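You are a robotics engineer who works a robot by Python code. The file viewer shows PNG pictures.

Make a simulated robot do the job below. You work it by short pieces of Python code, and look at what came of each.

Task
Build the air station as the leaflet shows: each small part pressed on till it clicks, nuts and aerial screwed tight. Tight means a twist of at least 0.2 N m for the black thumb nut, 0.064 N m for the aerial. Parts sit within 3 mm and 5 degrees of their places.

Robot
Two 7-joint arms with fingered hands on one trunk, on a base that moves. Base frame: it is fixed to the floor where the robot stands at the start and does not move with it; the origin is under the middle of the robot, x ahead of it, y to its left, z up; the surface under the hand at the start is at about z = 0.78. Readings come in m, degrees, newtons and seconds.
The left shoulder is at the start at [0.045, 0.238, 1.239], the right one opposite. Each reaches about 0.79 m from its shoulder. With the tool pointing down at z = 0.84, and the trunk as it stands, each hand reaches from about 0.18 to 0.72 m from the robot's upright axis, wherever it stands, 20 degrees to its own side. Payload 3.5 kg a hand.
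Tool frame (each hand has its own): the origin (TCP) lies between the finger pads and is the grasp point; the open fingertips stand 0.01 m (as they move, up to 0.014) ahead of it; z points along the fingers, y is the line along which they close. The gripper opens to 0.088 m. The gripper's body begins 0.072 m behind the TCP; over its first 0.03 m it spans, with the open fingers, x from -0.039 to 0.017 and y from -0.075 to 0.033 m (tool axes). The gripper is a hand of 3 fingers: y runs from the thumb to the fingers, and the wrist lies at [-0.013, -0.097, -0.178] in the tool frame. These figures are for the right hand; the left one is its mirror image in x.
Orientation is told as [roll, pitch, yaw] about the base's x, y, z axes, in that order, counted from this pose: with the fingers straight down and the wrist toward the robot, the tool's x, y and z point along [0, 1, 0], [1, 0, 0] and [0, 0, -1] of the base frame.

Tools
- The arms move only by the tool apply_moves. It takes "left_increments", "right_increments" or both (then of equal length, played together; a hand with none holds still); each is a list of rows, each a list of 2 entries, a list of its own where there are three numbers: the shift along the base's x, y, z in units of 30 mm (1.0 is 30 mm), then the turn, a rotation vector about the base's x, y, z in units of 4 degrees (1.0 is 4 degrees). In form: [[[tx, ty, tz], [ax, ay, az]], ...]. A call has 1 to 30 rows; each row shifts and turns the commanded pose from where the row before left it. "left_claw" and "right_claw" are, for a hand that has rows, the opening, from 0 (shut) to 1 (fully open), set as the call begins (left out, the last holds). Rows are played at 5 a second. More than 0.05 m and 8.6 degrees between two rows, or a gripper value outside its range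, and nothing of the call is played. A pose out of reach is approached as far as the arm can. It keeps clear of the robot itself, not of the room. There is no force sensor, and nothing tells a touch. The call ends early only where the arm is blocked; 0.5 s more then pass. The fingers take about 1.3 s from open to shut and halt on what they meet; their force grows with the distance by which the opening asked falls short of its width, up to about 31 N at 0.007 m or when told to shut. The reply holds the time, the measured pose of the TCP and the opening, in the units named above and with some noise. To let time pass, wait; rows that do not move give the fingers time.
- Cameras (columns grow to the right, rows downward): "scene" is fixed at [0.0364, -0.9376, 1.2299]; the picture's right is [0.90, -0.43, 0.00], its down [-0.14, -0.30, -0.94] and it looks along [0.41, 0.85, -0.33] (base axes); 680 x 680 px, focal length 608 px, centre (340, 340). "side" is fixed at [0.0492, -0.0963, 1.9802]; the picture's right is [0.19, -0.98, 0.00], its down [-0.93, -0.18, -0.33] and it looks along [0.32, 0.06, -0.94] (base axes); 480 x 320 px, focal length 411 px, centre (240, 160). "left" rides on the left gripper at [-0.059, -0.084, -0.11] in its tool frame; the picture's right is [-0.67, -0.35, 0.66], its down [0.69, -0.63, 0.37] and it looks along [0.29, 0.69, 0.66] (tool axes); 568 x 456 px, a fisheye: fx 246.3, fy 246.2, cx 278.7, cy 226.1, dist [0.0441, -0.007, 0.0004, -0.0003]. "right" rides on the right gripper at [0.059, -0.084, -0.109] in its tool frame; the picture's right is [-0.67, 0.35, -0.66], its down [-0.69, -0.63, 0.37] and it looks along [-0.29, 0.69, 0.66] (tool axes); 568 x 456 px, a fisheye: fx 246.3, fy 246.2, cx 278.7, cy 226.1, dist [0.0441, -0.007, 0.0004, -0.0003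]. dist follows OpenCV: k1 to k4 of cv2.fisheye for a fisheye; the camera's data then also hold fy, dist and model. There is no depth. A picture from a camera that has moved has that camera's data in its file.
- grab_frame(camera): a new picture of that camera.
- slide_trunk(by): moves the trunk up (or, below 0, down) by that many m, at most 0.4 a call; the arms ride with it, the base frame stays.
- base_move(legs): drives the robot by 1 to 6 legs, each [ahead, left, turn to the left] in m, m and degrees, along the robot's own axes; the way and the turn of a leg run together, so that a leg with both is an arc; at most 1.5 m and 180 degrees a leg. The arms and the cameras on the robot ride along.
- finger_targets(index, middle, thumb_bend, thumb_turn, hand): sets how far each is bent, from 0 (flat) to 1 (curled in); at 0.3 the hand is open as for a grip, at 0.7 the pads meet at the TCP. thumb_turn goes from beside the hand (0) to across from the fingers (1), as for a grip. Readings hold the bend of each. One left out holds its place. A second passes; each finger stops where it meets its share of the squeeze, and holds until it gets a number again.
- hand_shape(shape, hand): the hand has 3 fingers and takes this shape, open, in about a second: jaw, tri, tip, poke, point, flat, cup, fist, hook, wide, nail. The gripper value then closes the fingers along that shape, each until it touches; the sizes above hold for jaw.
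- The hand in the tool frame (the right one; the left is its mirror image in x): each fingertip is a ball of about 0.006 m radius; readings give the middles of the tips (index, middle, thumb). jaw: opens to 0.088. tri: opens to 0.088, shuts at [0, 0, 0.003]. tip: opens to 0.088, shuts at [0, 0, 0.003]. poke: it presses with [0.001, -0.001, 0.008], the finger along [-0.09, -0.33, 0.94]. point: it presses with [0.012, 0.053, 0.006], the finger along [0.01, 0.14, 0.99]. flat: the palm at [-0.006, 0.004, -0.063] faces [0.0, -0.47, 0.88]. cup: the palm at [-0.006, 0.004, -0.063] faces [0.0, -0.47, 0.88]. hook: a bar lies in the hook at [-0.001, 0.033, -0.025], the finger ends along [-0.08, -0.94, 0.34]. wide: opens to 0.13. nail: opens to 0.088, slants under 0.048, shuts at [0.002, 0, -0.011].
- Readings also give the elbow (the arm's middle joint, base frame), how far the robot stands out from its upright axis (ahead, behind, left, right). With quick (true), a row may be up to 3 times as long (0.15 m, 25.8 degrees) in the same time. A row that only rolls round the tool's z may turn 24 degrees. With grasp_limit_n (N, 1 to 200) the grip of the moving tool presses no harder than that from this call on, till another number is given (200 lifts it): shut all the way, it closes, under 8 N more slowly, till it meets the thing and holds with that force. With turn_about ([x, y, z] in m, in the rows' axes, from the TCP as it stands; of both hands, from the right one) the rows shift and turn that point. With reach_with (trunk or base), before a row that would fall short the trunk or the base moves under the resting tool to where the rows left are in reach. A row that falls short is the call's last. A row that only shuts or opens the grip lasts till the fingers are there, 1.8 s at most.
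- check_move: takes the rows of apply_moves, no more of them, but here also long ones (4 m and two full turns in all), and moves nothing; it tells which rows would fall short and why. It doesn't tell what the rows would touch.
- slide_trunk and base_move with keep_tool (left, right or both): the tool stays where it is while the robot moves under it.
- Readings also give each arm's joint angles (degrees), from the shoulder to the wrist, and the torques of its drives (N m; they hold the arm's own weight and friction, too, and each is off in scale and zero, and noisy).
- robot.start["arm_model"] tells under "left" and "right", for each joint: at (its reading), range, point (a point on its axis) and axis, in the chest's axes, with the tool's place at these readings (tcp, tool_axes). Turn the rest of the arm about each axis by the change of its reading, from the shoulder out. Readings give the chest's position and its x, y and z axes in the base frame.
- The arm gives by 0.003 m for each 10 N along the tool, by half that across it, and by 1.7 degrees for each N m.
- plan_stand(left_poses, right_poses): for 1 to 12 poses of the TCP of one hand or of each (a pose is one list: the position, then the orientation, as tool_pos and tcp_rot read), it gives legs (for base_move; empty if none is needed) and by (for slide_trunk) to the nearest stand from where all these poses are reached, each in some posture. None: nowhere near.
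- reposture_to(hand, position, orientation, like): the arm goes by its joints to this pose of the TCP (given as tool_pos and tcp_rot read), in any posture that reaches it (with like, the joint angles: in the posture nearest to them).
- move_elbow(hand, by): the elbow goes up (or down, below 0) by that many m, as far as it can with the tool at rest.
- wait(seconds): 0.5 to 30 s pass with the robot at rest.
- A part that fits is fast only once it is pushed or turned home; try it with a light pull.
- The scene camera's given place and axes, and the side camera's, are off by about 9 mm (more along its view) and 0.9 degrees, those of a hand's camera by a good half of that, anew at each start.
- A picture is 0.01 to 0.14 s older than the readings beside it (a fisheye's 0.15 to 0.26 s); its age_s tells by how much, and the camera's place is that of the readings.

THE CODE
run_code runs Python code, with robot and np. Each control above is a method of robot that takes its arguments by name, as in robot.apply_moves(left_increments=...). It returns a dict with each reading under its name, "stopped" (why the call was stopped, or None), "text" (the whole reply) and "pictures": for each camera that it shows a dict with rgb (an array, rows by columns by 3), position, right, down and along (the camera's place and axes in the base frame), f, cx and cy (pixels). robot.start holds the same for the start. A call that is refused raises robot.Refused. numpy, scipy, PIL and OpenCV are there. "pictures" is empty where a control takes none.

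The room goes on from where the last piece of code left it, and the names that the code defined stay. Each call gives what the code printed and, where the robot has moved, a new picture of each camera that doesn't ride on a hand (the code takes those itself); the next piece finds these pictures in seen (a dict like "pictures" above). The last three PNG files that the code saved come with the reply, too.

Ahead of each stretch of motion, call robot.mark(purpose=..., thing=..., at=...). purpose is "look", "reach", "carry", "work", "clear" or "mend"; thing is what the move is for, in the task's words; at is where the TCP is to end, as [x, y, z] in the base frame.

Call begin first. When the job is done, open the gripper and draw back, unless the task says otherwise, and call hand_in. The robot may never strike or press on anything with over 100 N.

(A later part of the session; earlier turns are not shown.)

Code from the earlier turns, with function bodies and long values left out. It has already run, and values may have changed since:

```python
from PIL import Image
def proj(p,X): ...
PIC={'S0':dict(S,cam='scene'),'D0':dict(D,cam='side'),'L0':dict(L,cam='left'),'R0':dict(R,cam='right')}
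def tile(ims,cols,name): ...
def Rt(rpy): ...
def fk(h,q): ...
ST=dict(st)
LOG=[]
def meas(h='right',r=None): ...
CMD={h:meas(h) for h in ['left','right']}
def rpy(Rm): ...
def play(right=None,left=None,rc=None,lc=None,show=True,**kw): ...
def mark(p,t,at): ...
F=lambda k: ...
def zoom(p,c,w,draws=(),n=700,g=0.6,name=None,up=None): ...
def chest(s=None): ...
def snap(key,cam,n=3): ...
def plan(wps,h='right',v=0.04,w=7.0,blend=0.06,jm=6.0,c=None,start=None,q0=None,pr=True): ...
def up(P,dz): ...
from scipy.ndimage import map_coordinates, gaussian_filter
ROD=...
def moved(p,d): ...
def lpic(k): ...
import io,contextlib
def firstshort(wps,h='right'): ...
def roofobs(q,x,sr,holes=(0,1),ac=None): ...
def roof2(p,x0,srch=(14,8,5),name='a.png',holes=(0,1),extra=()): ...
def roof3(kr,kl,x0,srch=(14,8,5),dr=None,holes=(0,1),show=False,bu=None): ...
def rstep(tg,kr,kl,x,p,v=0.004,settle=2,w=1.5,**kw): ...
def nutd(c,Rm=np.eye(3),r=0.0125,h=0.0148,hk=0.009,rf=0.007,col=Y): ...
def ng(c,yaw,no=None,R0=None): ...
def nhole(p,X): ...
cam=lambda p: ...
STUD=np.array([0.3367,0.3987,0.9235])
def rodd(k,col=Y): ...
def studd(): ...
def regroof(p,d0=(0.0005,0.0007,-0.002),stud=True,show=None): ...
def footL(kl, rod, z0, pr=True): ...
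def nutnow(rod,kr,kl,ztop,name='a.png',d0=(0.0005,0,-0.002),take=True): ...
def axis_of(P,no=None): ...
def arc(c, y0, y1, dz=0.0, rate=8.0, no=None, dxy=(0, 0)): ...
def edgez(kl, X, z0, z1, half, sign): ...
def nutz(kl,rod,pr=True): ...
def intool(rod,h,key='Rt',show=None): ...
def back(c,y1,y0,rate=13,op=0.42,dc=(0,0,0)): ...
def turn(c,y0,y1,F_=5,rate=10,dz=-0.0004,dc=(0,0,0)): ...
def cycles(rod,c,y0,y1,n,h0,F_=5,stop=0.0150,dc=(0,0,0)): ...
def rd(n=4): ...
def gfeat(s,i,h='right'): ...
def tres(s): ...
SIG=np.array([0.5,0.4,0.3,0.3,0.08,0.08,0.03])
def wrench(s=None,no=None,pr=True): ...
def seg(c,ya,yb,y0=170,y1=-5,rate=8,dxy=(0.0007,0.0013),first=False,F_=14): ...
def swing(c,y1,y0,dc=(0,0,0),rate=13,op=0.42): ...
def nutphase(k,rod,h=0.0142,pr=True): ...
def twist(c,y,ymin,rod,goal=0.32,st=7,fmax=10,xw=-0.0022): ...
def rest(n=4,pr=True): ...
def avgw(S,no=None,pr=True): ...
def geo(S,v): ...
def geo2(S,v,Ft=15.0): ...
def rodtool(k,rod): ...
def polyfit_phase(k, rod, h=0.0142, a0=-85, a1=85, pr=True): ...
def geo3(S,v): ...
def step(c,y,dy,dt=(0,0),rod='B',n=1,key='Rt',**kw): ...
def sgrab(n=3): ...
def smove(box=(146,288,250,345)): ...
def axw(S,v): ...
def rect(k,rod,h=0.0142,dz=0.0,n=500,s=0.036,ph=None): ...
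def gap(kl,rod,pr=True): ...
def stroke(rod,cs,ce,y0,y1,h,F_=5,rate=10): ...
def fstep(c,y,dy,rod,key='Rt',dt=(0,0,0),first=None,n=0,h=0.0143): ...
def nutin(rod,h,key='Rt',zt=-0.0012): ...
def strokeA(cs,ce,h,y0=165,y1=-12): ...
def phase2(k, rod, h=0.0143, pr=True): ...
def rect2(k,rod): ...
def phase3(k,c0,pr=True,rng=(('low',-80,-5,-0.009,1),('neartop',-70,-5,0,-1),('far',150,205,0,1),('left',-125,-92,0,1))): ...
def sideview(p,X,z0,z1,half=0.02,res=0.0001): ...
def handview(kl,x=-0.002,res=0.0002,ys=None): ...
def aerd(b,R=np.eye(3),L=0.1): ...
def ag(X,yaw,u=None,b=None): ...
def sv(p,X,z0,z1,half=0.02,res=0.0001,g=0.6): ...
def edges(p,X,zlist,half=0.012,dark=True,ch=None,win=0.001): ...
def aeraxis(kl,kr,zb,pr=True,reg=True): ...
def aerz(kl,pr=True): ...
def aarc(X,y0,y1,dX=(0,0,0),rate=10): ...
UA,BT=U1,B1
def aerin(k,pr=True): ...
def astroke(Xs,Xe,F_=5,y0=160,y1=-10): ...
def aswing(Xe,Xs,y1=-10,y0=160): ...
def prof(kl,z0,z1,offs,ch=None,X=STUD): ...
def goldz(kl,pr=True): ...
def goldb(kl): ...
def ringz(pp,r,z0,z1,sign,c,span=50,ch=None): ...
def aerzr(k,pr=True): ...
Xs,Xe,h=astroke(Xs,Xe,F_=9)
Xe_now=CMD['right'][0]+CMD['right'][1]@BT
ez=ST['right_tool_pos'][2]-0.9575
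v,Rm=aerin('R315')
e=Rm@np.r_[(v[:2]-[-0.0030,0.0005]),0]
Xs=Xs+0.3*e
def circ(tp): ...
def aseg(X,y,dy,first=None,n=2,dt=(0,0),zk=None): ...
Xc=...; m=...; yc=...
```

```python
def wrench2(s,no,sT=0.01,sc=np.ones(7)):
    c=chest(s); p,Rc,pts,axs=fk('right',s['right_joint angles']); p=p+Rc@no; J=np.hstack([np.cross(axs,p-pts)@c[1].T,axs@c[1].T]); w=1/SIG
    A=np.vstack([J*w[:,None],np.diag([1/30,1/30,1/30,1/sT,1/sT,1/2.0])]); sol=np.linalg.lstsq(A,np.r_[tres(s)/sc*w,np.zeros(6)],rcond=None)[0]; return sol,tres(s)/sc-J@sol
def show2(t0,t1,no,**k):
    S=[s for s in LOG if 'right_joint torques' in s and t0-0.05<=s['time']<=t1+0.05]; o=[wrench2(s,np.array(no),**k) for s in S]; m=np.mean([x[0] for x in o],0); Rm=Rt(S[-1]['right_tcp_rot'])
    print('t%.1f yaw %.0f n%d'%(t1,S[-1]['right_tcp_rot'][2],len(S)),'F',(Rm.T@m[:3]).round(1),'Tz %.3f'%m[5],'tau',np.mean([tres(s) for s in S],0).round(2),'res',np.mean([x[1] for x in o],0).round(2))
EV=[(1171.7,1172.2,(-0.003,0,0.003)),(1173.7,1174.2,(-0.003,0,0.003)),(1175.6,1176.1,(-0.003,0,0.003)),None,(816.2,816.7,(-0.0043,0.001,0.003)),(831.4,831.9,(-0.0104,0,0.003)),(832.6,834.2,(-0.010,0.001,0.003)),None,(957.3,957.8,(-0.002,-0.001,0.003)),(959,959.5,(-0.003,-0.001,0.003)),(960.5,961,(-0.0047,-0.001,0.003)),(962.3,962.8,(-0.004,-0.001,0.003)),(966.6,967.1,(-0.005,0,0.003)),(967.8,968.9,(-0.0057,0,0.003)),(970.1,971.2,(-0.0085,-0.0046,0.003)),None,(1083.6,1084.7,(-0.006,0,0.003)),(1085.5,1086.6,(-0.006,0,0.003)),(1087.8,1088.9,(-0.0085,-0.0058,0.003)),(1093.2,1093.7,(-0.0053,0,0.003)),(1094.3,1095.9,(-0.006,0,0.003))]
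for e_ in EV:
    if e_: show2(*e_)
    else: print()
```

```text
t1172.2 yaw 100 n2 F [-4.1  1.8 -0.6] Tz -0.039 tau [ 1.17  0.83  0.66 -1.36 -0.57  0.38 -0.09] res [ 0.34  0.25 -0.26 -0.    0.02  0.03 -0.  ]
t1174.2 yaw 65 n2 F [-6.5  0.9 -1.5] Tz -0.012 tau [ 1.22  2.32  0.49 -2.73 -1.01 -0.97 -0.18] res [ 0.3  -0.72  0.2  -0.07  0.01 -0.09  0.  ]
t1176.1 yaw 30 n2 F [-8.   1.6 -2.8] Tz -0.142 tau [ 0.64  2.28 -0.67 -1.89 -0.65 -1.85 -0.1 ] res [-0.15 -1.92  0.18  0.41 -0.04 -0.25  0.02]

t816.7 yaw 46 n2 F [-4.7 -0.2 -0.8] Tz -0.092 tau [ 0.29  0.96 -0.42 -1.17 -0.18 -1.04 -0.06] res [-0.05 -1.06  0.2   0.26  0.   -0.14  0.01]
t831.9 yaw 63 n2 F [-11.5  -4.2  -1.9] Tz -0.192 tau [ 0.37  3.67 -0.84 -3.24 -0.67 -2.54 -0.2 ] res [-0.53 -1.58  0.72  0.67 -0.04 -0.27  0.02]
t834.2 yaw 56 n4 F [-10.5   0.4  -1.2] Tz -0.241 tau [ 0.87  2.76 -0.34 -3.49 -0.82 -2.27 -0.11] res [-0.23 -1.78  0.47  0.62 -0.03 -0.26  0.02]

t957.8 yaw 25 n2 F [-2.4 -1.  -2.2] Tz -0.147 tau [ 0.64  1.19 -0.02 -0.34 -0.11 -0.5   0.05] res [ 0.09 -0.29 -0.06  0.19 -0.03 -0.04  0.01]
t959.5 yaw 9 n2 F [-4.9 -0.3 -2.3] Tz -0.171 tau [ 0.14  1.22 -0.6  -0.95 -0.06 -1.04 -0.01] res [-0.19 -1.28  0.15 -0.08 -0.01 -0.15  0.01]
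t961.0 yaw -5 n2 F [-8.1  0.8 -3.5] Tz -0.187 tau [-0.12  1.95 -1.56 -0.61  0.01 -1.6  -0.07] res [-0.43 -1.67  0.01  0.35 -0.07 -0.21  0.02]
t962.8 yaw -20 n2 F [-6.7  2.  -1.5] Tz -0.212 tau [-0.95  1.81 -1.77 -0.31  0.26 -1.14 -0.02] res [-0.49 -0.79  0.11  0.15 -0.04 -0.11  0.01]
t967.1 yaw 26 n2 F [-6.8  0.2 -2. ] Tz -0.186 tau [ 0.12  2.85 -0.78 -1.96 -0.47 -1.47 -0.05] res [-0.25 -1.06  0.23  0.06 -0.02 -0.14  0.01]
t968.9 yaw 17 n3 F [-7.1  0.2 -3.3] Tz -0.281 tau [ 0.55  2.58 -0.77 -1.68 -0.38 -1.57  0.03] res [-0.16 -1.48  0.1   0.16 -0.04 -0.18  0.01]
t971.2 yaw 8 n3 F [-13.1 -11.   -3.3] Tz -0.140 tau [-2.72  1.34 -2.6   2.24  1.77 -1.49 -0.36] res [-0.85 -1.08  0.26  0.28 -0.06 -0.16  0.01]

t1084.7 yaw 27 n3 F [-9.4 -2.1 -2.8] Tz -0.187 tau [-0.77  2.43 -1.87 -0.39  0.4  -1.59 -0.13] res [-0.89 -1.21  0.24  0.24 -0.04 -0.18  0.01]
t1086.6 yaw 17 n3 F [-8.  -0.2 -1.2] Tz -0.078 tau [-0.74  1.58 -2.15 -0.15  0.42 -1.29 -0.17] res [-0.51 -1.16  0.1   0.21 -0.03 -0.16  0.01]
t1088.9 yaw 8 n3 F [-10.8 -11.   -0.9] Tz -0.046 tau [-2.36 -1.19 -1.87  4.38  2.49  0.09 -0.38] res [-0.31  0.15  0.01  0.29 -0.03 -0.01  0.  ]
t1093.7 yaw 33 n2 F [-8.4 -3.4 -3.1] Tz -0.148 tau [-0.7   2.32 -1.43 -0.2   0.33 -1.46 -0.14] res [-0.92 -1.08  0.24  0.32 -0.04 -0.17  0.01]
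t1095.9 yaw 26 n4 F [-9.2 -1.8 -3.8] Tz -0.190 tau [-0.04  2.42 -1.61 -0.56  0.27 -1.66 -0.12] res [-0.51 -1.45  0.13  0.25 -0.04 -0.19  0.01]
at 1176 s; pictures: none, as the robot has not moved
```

```python
Xc,yc,m=aseg(Xc,yc,40,n=1,dt=(-0.001,0)); show2(LOG[-2]['time'],LOG[-1]['time'],(-0.005,0,0.003))
snap('L194','left',n=12); snap('R316','right',n=5)
def aerall(kl):
    roof=np.mean([edgez(kl,np.array([x,0.40,0]),0.904,0.911,np.linspace(-0.008,0.008,17),-1) for x in (0.366,0.378,0.39)])
    a=edgez(kl,STUD,0.929,0.9365,np.linspace(-0.0045,0.0045,19),-1); a2=edgez(kl,STUD,0.929,0.9365,np.linspace(-0.0048,-0.002,10),-1); a3=edgez(kl,STUD,0.929,0.9365,np.linspace(0.002,0.0048,10),-1); t=edgez(kl,STUD,1.019,1.028,np.linspace(-0.002,0.002,9),1)
    print(kl,'gold %.2f (%.2f %.2f) tip %.2f roof %.2f'%(*(1000*(np.array([a,a2,a3,t])-roof)),roof*1000))
for k in ('L184','L186','L187','L188','L190','L192','L194'): aerall(k)
a=sv(lpic('L194'),STUD,0.915,1.045,0.035,0.000125,g=0.5); b=zoom(F('R316'),STUD+[0,0,0.025],0.09,(),n=a.shape[0],g=0.6)['im']; Image.fromarray(np.hstack([a,b])).save('a.png')
```

```text
t1178.0 yaw -10 n=2 F tool [-7.1  3.  -3.5] Tz -0.111 [-0.06 -0.17] tips [[4.3, 2.4, 3.3], [-8.6, 9.8, 2.9], [-0.5, -8.0, 2.6]] [0.71, 0.67, 0.67, 1.0]
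      centre [-5.3  0.5] R 9.8 gold over roof 24.66
t1178.0 yaw -10 n2 F [-7.4  3.5 -3.9] Tz -0.071 tau [ 0.1   1.83 -1.64 -0.55  0.06 -1.58 -0.12] res [-0.55 -1.46  0.2   0.09 -0.01 -0.18  0.02]
L184 gold 27.04 (26.98 26.92) tip 118.33 roof 907.21
L186 gold 26.84 (26.83 26.63) tip 118.31 roof 907.29
L187 gold 26.27 (26.16 26.24) tip 117.65 roof 907.28
L188 gold 26.09 (26.08 25.83) tip 117.69 roof 907.38
L190 gold 25.52 (25.51 25.46) tip 117.10 roof 907.34
L192 gold 25.24 (25.23 24.96) tip 116.60 roof 907.34
L194 gold 24.66 (24.61 24.46) tip 116.08 roof 907.28
at 1178 s; pictures: scene, side, a.png
```

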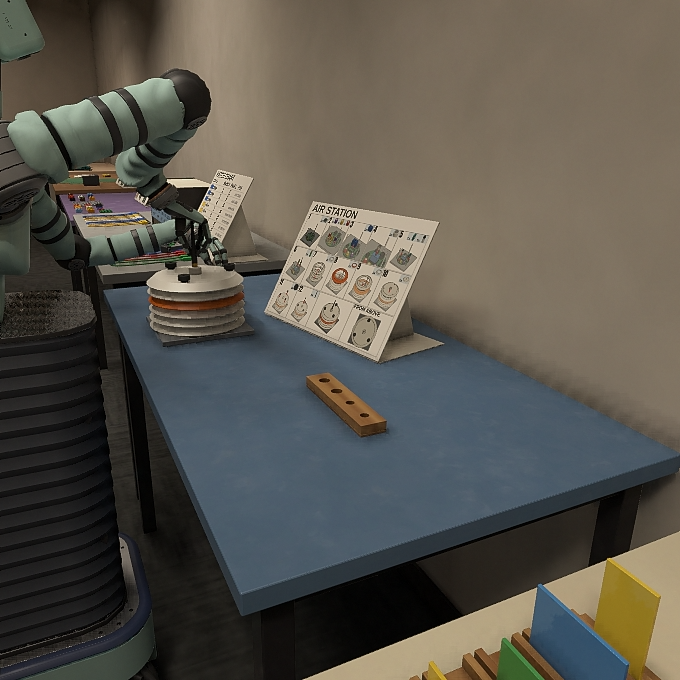

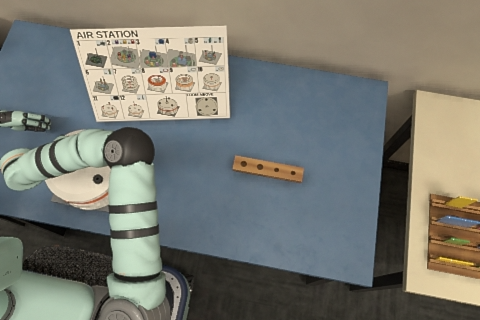

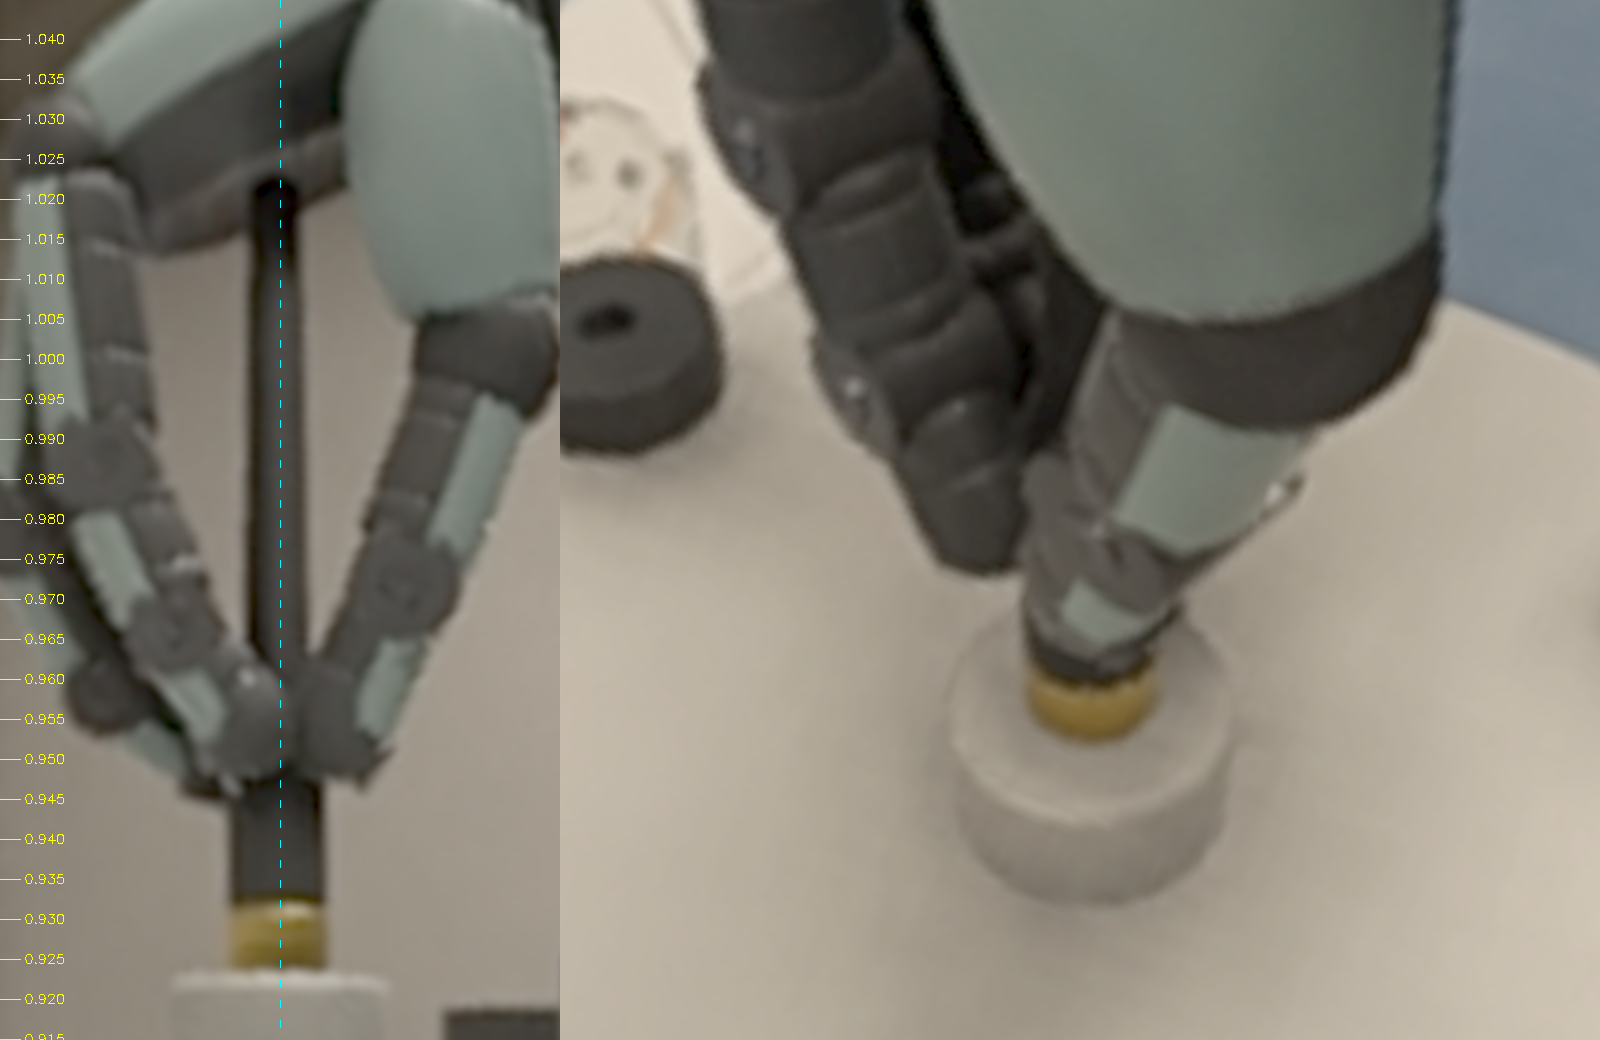

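```python
o=[]
for s in LOG:
    if 'right_joint torques' not in s: continue
    try: w,res=wrench2(s,np.array([-0.001,0.002,0.008]),sT=0.1)
    except Exception as e: continue
    Rm=Rt(s['right_tcp_rot']); f=Rm.T@w[:3]
    if f[2]>14: o.append((s['time'],f,s['right_shape'],s['right_gripper_width'],s['right_fingertips'],s['right_bend']))
o.sort(key=lambda x:-x[1][2])
for t_,f,sh,wd,tp,b in o[:22]: print('t%.0f'%t_,f.round(1),sh,wd,(np.array(tp)*1000).round(1).tolist(),b)
print(len(o))
```

```text
t104 [ 6.3  1.4 24.1] jaw 0.0037 [[4.6, 8.0, 2.8], [-9.0, 6.8, 2.7], [-0.3, -6.7, 2.1]] [0.68, 0.7, 0.69, 1.0]
t427 [-2.8 -2.3 22.6] jaw 0.0002 [[5.1, 6.5, 2.8], [-9.3, 3.9, 2.8], [0.0, -4.2, 2.2]] [0.69, 0.71, 0.74, 1.0]
t358 [-2.3 -2.4 22.6] jaw 0.0051 [[4.5, 5.7, 2.6], [-8.6, 5.2, 0.7], [-0.4, -0.8, 0.3]] [0.7, 0.71, 0.74, 1.0]
t57 [ 1.4  1.4 20. ] jaw 0.0025 [[5.1, 7.6, 4.2], [-10.5, 7.1, 3.2], [-0.2, -3.8, 2.4]] [0.68, 0.7, 0.72, 1.0]
t156 [ 1.5  1.9 19.4] jaw 0.003 [[4.6, 5.1, 3.5], [-9.3, 6.5, 3.1], [0.2, -4.8, 2.2]] [0.7, 0.7, 0.73, 1.0]
t92 [ 1.9 -0.7 19.1] jaw 0.0023 [[5.2, 5.0, 3.0], [-9.4, 6.1, 2.6], [0.2, -9.0, 2.5]] [0.7, 0.7, 0.69, 1.0]
t283 [-0.1  2.6 18. ] jaw 0.0035 [[5.1, 6.8, 3.1], [-9.2, 6.2, 3.1], [-1.6, -9.9, 2.1]] [0.69, 0.69, 0.67, 1.0]
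t347 [ 0.9  0.4 17.4] jaw 0.0051 [[4.8, 6.3, 3.4], [-10.7, 8.0, 2.8], [-0.7, -6.6, 1.9]] [0.7, 0.69, 0.67, 1.0]
t236 [ 2.   0.3 17.3] jaw 0.0022 [[4.9, 4.9, 2.8], [-8.6, 5.8, 1.6], [-0.3, -6.8, 3.3]] [0.71, 0.7, 0.7, 1.0]
t395 [ 0.3  1.6 16.6] jaw 0.0028 [[4.9, 6.8, 3.8], [-9.4, 5.1, 2.4], [-0.1, -6.9, 1.7]] [0.69, 0.71, 0.68, 1.0]
t480 [-0.8 -4.2 16.3] jaw 0.0026 [[5.7, 4.0, 1.9], [-9.0, 4.7, 2.5], [0.6, -8.1, 2.6]] [0.71, 0.71, 0.69, 1.0]
t452 [ 2.5 -7.9 15.8] jaw 0.0013 [[4.2, 7.1, 2.3], [-9.4, 5.3, 3.4], [-0.8, -6.5, 3.5]] [0.69, 0.7, 0.7, 1.0]
t426 [-2.4 -2.6 15.7] jaw 0.0031 [[5.1, 6.5, 2.8], [-9.3, 4.0, 1.8], [0.7, -2.7, 1.4]] [0.69, 0.71, 0.73, 1.0]
t322 [-1.  -2.9 15.5] jaw 0.0 [[5.2, -1.2, 1.9], [-9.2, -0.1, 1.9], [-0.5, 3.2, 0.4]] [0.72, 0.72, 0.7, 1.0]
t49 [ 3.  -1.3 15.1] jaw 0.0126 [[5.0, 12.0, 3.1], [-10.0, 11.9, 1.7], [-0.5, -15.7, 2.3]] [0.64, 0.65, 0.65, 1.0]
t375 [-1.  -2.2 14.7] jaw 0.0006 [[5.2, 6.6, 3.9], [-9.5, 9.1, 4.2], [-1.2, -7.6, 2.7]] [0.68, 0.67, 0.71, 1.0]
16
at 1178 s; pictures: none, as the robot has not moved
```

```python
p0,R0_=CMD['right']; mark('clear','aerial',meas('right')[0]+[0,0.05,0.015])
play(right=[(p0,R0_),(p0+[0,0,0.001],R0_),(p0+[0,0,0.008],R0_),(p0+[0,0,0.016],R0_),(p0+[0,0,0.018],R0_)],rc=0.3,grasp_limit_n=200)
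off=meas('right')[0]-CMD['right'][0]; print(off*1000)
CMD['right']=(meas('right')[0],Rt((0,0,-10)))
NK=np.array([-0.002,0.0012,0.009])
TA=np.r_[ROD['A'][:2],0.9216]
p0,R0_=CMD['right']
wps=[(p0+R0_[:,0]*0.05,R0_),ng(TA+[0,0,0.03],35,NK),ng(TA+[0,0,0.008],55,NK)]
print(firstshort(wps)); s=plan(wps,v=0.025,w=7,blend=0.015,jm=7.5)
for p_,R_ in s: print((p_).round(3),round(rpy(R_)[2]),'aerial tip in tool',(R_.T@(np.r_[STUD[:2],1.0235]-p_)*1000).round())
```

```text
t1180.4 right [0.338  0.4024 0.9741] [-0.1 -0.1 -9.9] err mm [2.8 1.1 2. ] w 0.0289 q [123, 20, -94, 106, 105, -99, 155] el [0.28, 0.15, 1.27]
[2.8366 1.1398 1.9748]
(None, '')
rows 15 q2 max 22 q range [102, 13, -95, 95, 76, -99, 83] [123, 22, -84, 109, 106, -68, 155] end [102, 22, -84, 109, 76, -68, 83] ikerr 0.0000 elbow z min 1.17 end el [0.3  0.1  1.17]
[0.34  0.412 0.974] -10 aerial tip in tool [-14.  -1. -49.]
[0.343 0.432 0.974] -10 aerial tip in tool [-34.  -1. -49.]
[0.344 0.445 0.974] -9 aerial tip in tool [-47.   0. -50.]
[0.34  0.453 0.972] -3 aerial tip in tool [-54.  -0. -51.]
[0.331 0.457 0.97 ] 4 aerial tip in tool [-58.   2. -54.]
[0.323 0.459 0.968] 10 aerial tip in tool [-62.   2. -55.]
[0.316 0.462 0.966] 17 aerial tip in tool [-66.   2. -57.]
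[0.309 0.464 0.964] 23 aerial tip in tool [-71.   0. -59.]
[0.302 0.466 0.961] 30 aerial tip in tool [-76.  -3. -62.]
[0.298 0.467 0.958] 36 aerial tip in tool [-79.  -8. -66.]
[0.296 0.468 0.953] 41 aerial tip in tool [-79. -14. -70.]
[0.295 0.468 0.949] 46 aerial tip in tool [-78. -21. -75.]
[0.295 0.468 0.943] 51 aerial tip in tool [-76. -27. -80.]
[0.295 0.468 0.94 ] 54 aerial tip in tool [-74. -31. -83.]
[0.295 0.468 0.939] 55 aerial tip in tool [-74. -33. -85.]
at 1180 s; pictures: scene, side
```

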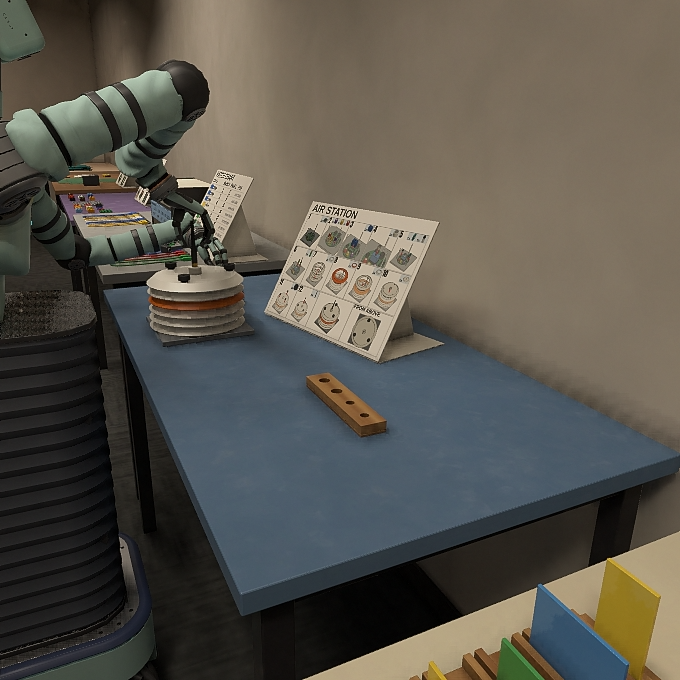

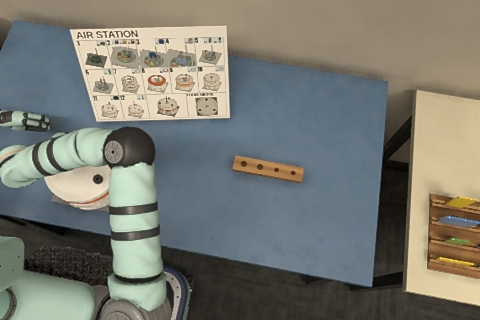

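```python
mark('reach','thumb nut 3',ng(TA,55,NK)[0])
play(right=s+[s[-1]],rc=0.36)
snap('R317','right',n=8); v,ph=nutphase('R317','A'); phase2('R317','A'); snap('L195','left',n=10); aerall('L195')
tile([rect('R317','A'),zoom(F('R317'),TA,0.12,(),n=500,g=0.6)['im']],2,'a.png')
```

```text
t1183.8 right [0.2951 0.467  0.9379] [ 0.1 -0.3 55.3] err mm [ 0.1 -0.6 -0.7] w 0.0326 q [102, 22, -84, 109, 76, -68, 84] el [0.31, 0.1, 1.18]
    in tool [-2.3  1.9 16.1] phase 27.7 amp 0.20
R317 ['low 27.6 (0.17)', 'neartop 28.8 (0.19)', 'far 26.0 (0.16)', 'left 23.4 (0.14)']
L195 gold 24.61 (24.53 24.34) tip 114.92 roof 907.32
at 1184 s; pictures: scene, side, a.png
```

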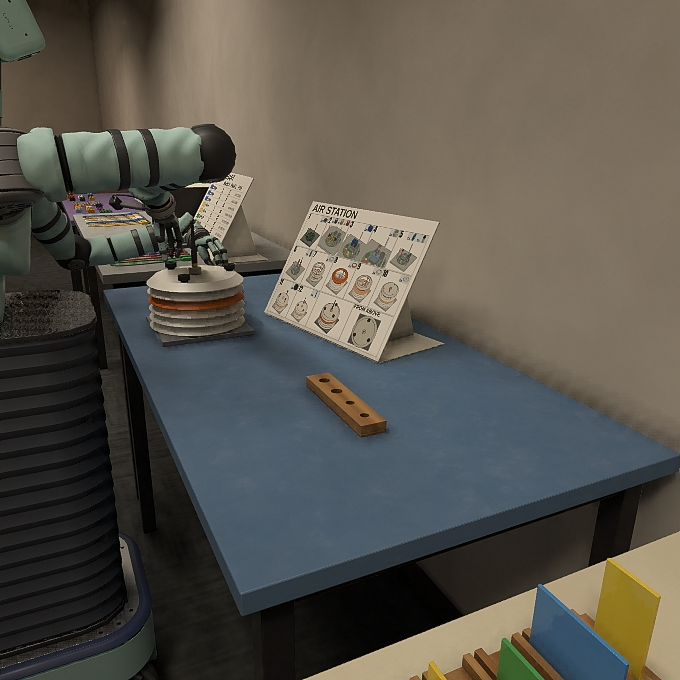

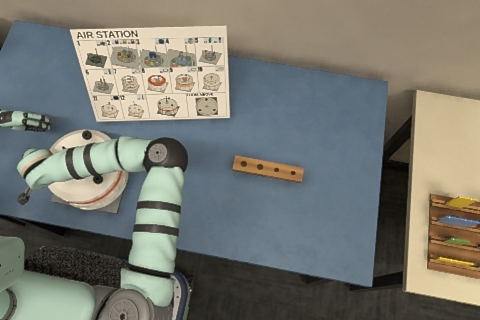

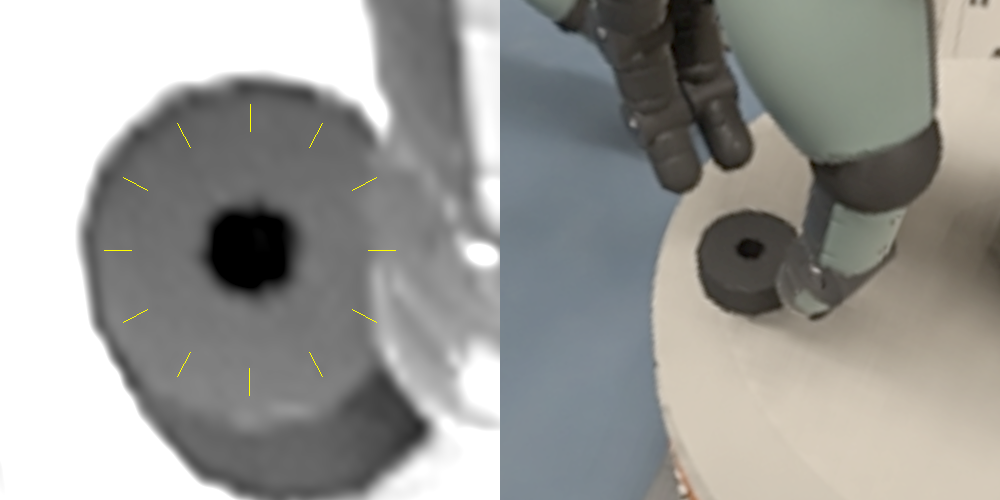

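```python
snap('R318','right',n=6); snap('L196','left',n=6); s=robot.grab_frame(camera='scene')['pictures']['scene']
from PIL import Image
Image.fromarray(PIC['R318']['rgb']).resize((1136,912),Image.LANCZOS).save('a.png'); Image.fromarray(PIC['L196']['rgb']).resize((1136,912),Image.LANCZOS).save('b.png'); Image.fromarray(s['rgb']).save('c.png')
print({k:v for k,v in ST.items() if k not in('text','pictures')})
```

```text
{'stopped': None, 'time': 1183.8, 'left_tool_pos': [0.4253, 0.5453, 0.881], 'left_tcp_rot': [0.1, -40.2, -75.0], 'left_gripper_width': 0.0173, 'left_shape': 'jaw', 'left_bend': [0.62, 0.62, 0.62, 1.0], 'left_fingertips': [[-0.0049, 0.015, 0.0033], [0.0096, 0.0149, 0.0033], [0.0002, -0.0159, 0.003]], 'left_joint angles': [24.8, 37.5, 2.0, 85.6, 136.3, -90.1, -46.5], 'left_joint torques': [7.36, 6.8, 5.5, 2.83, 0.36, 0.24, -0.1], 'left_elbow': [0.1025, 0.7282, 0.9149], 'right_tool_pos': [0.2951, 0.467, 0.9379], 'right_tcp_rot': [0.1, -0.3, 55.3], 'right_gripper_width': 0.0326, 'right_shape': 'jaw', 'right_bend': [0.56, 0.56, 0.55, 1.0], 'right_fingertips': [[0.005, 0.0217, 0.0035], [-0.0107, 0.022, 0.0024], [-0.0001, -0.0211, 0.0021]], 'right_joint angles': [102.4, 22.2, -84.1, 109.2, 75.6, -68.4, 84.1], 'right_joint torques': [11.9, 2.98, 4.23, 0.32, -0.23, 0.05, 0.03], 'right_elbow': [0.3054, 0.102, 1.176], 'trunk travel left (down, up)': [-0.219, 0.235], 'robot x, y, heading': [-0.0779, 0.3159, -0.3], 'stands out': [0.523, 0.23, 0.485, 0.3], 'chest position': [-0.0584, 0.3164, 1.1414], 'chest axes': [[0.9885, -0.0038, -0.1511], [0.0037, 1.0, -0.0015], [0.1511, 0.0009, 0.9885]], "left joints allow a turn about the tool's z of": [10.0, -90.0], "right joints allow a turn about the tool's z of": [70.0, -130.0], 'right hand out of reach, approached as far as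 the arm can': "row 23 (row 23: the arm would meet the robot's body; short by 0.006 m and 0.0 degrees)"}
at 1184 s; pictures: a.png, b.png, c.png
```

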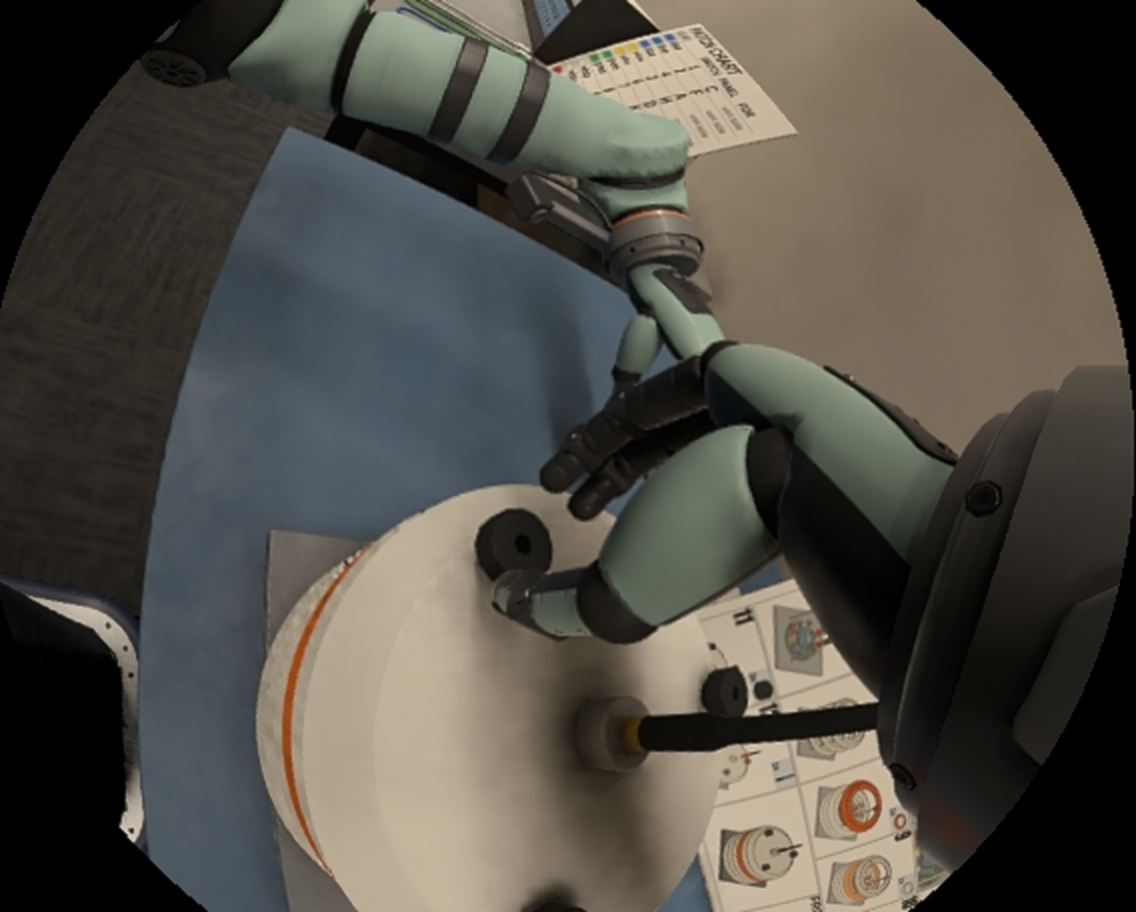

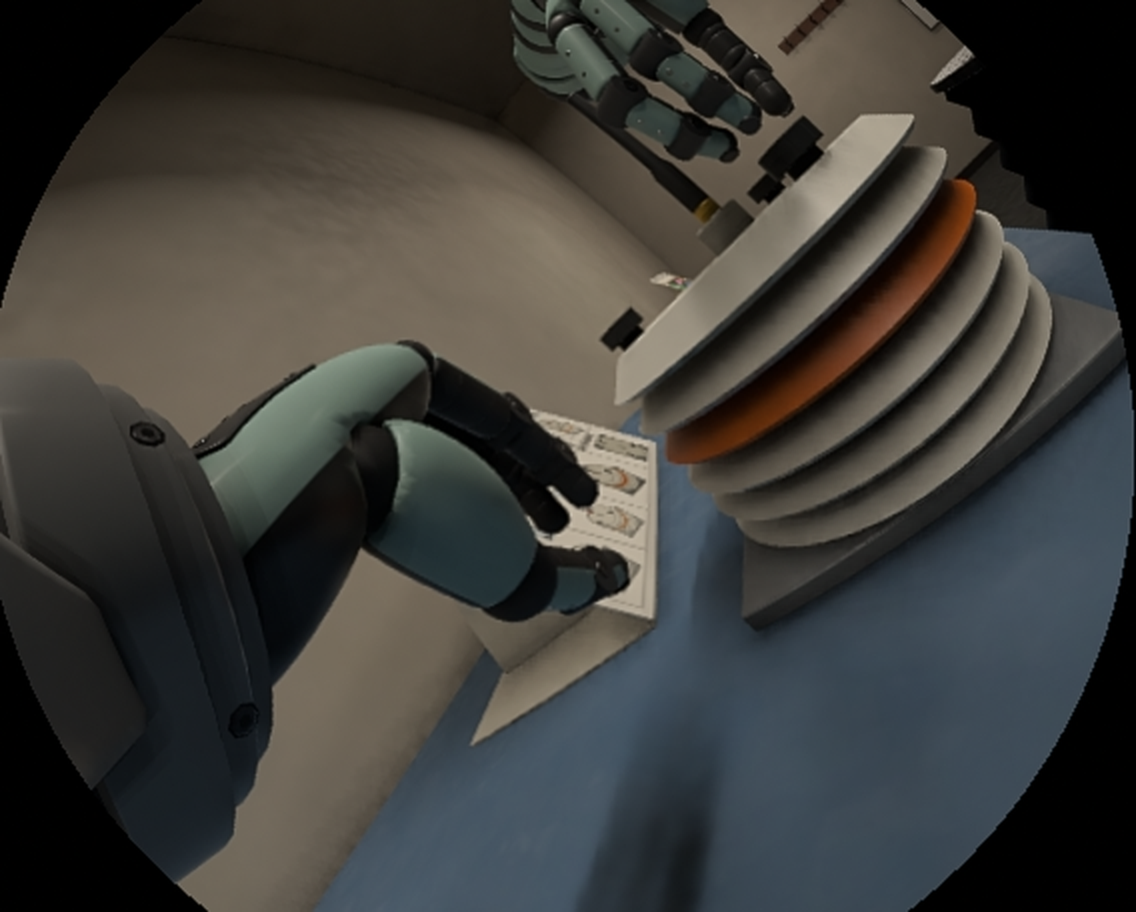

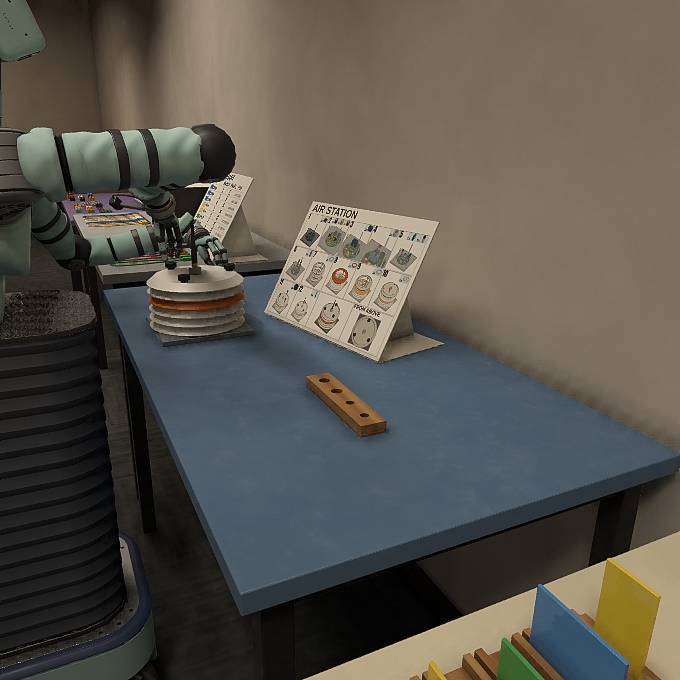

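```python
cA=np.array(TA,float)+ (CMD['right'][0]-meas()[0])*np.array([1,1,1])*0.5
print(cA)
P0=ng(cA,55,NK); mark('work','black thumb nut',P0[0]+[0,0,-0.004])
t0=ST['time']
s=[up(P0,0.006),up(P0,0.005),up(P0,0.003),up(P0,0.0005),up(P0,-0.002),up(P0,-0.005),up(P0,-0.007),up(P0,-0.007)]
play(right=s,rc=0.0,grasp_limit_n=200)
print((np.array(ST['right_fingertips'])*1000).round(1).tolist(),ST['right_bend'])
show2(ST['time'],ST['time'],NK); wrench(no=NK)
snap('R319','right',n=4); snap('L197','left',n=4)
a=zoom(F('R319'),np.array(TA),0.07,n=600,g=0.55)['im']; b=zoom(lpic('L197'),np.array(TA),0.07,n=600,g=0.55,up=np.array([0,0,1.]))['im']; tile([a,b],2,'a.png')
```

```text
[0.2972 0.4678 0.922 ]
t1185.7 right [0.2953 0.4707 0.9317] [-0.1 -0.8 55.3] err mm [0.4 2.8 7.7] w 0.0109 q [101, 22, -84, 109, 73, -68, 84] el [0.3, 0.1, 1.17]
[[4.9, 12.5, 3.2], [-9.9, 6.5, 2.5], [0.6, -13.5, 2.0]] [0.64, 0.7, 0.64, 1.0]
t1185.7 yaw 55 n1 F [-0.4 -6.9 12.7] Tz -0.090 tau [-6.19 -1.28 -6.07  1.82  1.83 -0.45 -0.08] res [-1.16 -0.01  0.31  0.13 -0.02 -0.03  0.  ]
t1185.7 yaw 55 hand on thing: F [ -3.6  -5.8 -12.7] T [ 0.01 -0.01 -0.09] +-0.07
at 1186 s; pictures: scene, side, a.png
```

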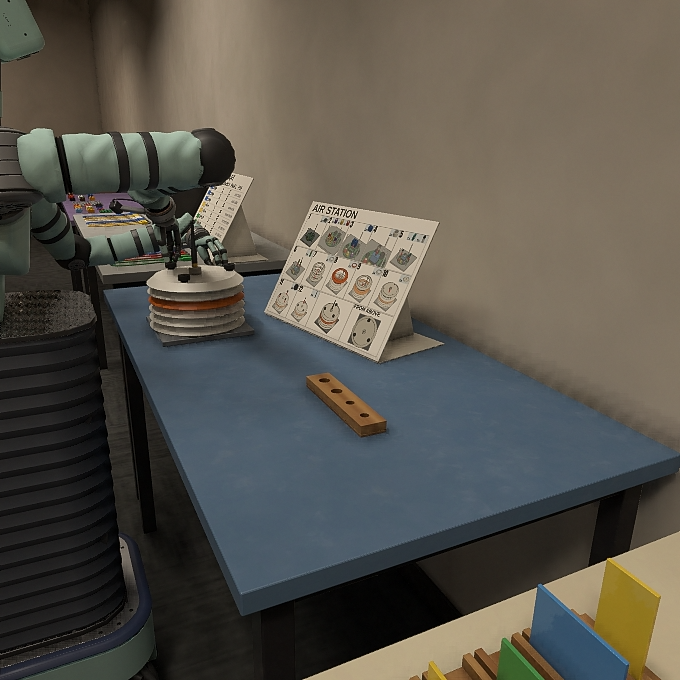

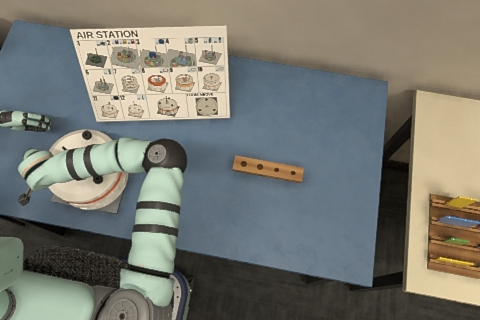

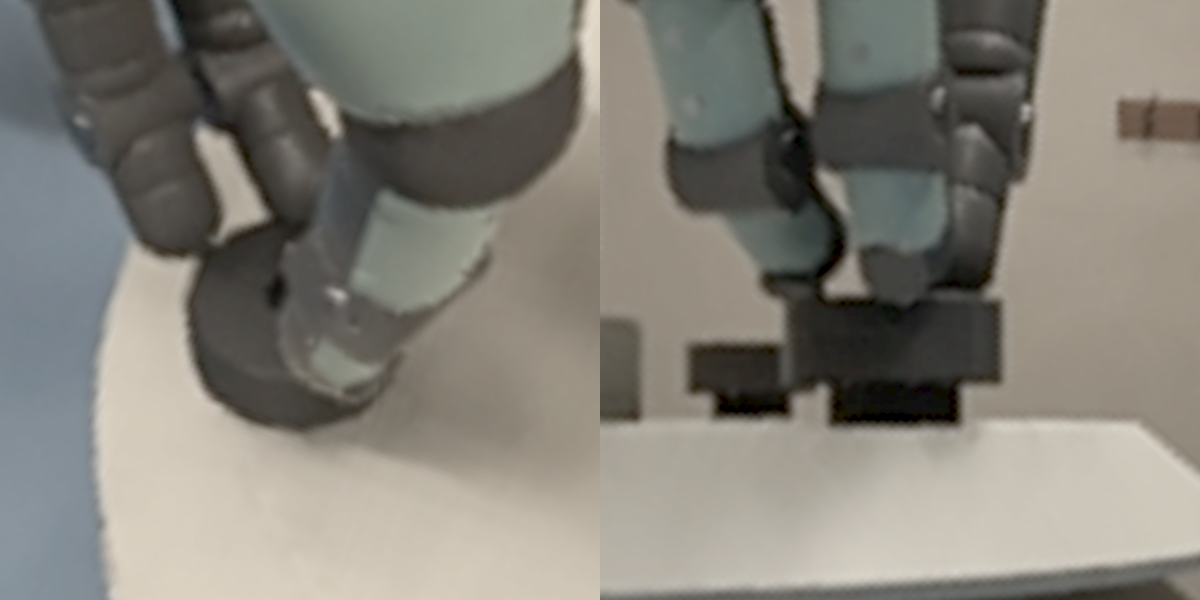

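```python
mark('work','black thumb nut',P0[0]+[0,0,-0.007])
play(right=[up(P0,-0.003),up(P0,0.001),up(P0,0.002),up(P0,0.002),up(P0,0.002)],rc=0.0)
print((np.array(ST['right_fingertips'])*1000).round(1).tolist(),ST['right_bend'])
snap('R320','right',n=4); v,ph=nutphase('R320','A'); snap('L198','left',n=4)
a=zoom(F('R320'),np.array(TA),0.07,n=600,g=0.55)['im']; b=zoom(lpic('L198'),np.array(TA),0.07,n=600,g=0.55,up=np.array([0,0,1.]))['im']; tile([a,b],2,'a.png')
```

```text
t1187.1 right [0.2949 0.4675 0.9341] [ 0.1 -0.2 55.1] err mm [-0.  -0.4  1.1] w 0.0001 q [102, 22, -84, 109, 75, -68, 84] el [0.3, 0.1, 1.17]
[[4.9, 3.9, 3.1], [-8.5, 1.0, 2.5], [0.1, -3.9, 2.4]] [0.7, 0.71, 0.7, 1.0]
    in tool [ 3.8  5.8 11.6] phase 29.8 amp 0.72
at 1187 s; pictures: scene, side, a.png
```

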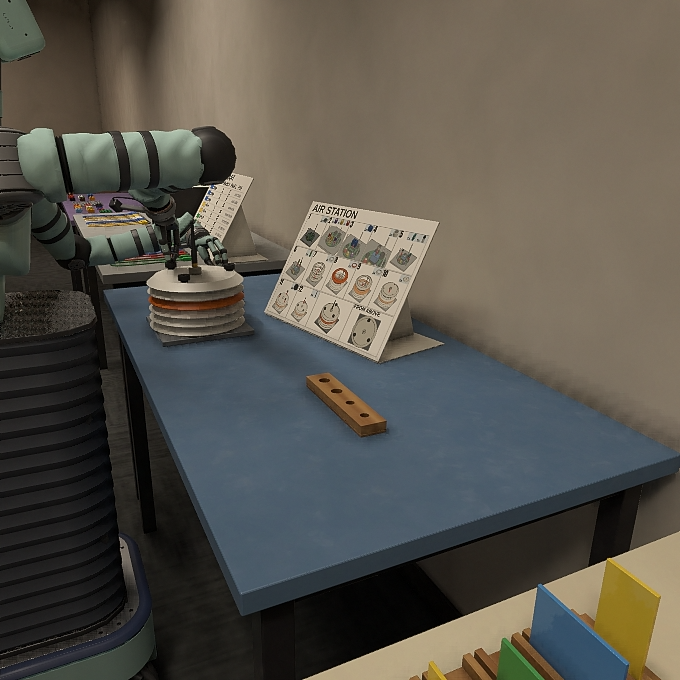

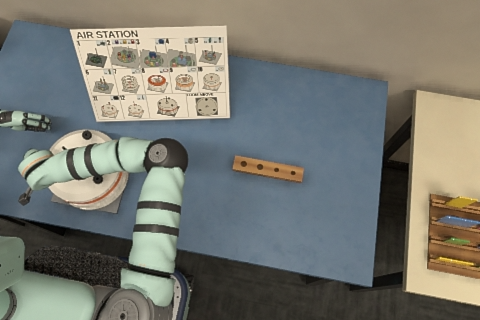

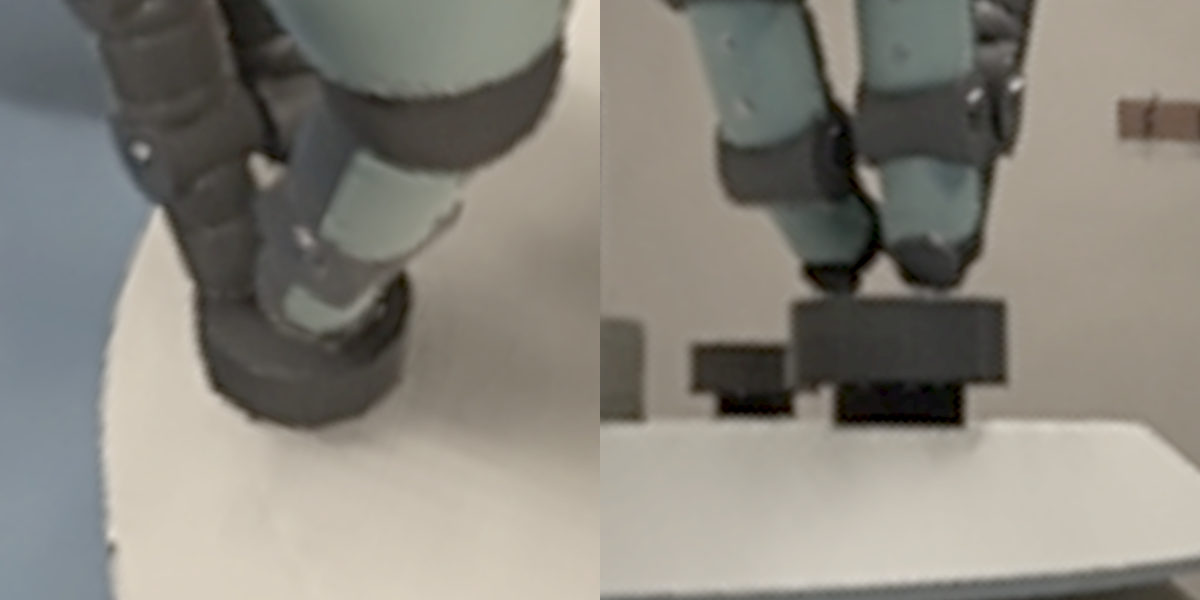

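```python
mark('work','black thumb nut',P0[0]+[0,0,-0.002])
B0=[LOG[-1]]
play(right=[up(P0,z) for z in (0.002,0.002,0.002,0.0005,-0.002,-0.005,-0.008,-0.010,-0.011,-0.011)],rc=0.04)
print((np.array(ST['right_fingertips'])*1000).round(1).tolist(),ST['right_bend'])
show2(ST['time'],ST['time'],NK); wrench(no=NK)
snap('R321','right',n=4); snap('L199','left',n=4)
a=zoom(F('R321'),np.array(TA),0.07,n=600,g=0.55)['im']; b=zoom(lpic('L199'),np.array(TA),0.07,n=600,g=0.55,up=np.array([0,0,1.]))['im']; tile([a,b],2,'a.png')
```

```text
t1190.0 right [0.2939 0.4656 0.9328] [ 0.3 -0.3 55.2] err mm [-1.  -2.3 12.8] w 0.0048 q [101, 22, -84, 108, 75, -68, 84] el [0.3, 0.1, 1.17]
[[6.1, 8.6, 2.6], [-8.7, 7.5, 2.5], [-0.2, -6.8, 1.8]] [0.69, 0.69, 0.68, 1.0]
t1190.0 yaw 55 n1 F [-2.   2.8 21.5] Tz 0.033 tau [-7.76 -2.2  -7.54 -0.65  0.87 -0.9  -0.2 ] res [-1.43 -0.87  0.59  0.19 -0.03 -0.15  0.  ]
t1190.0 yaw 55 hand on thing: F [  2.8   1.5 -21.4] T [-0.05 -0.08 -0.03] +-0.07
at 1190 s; pictures: scene, side, a.png
```

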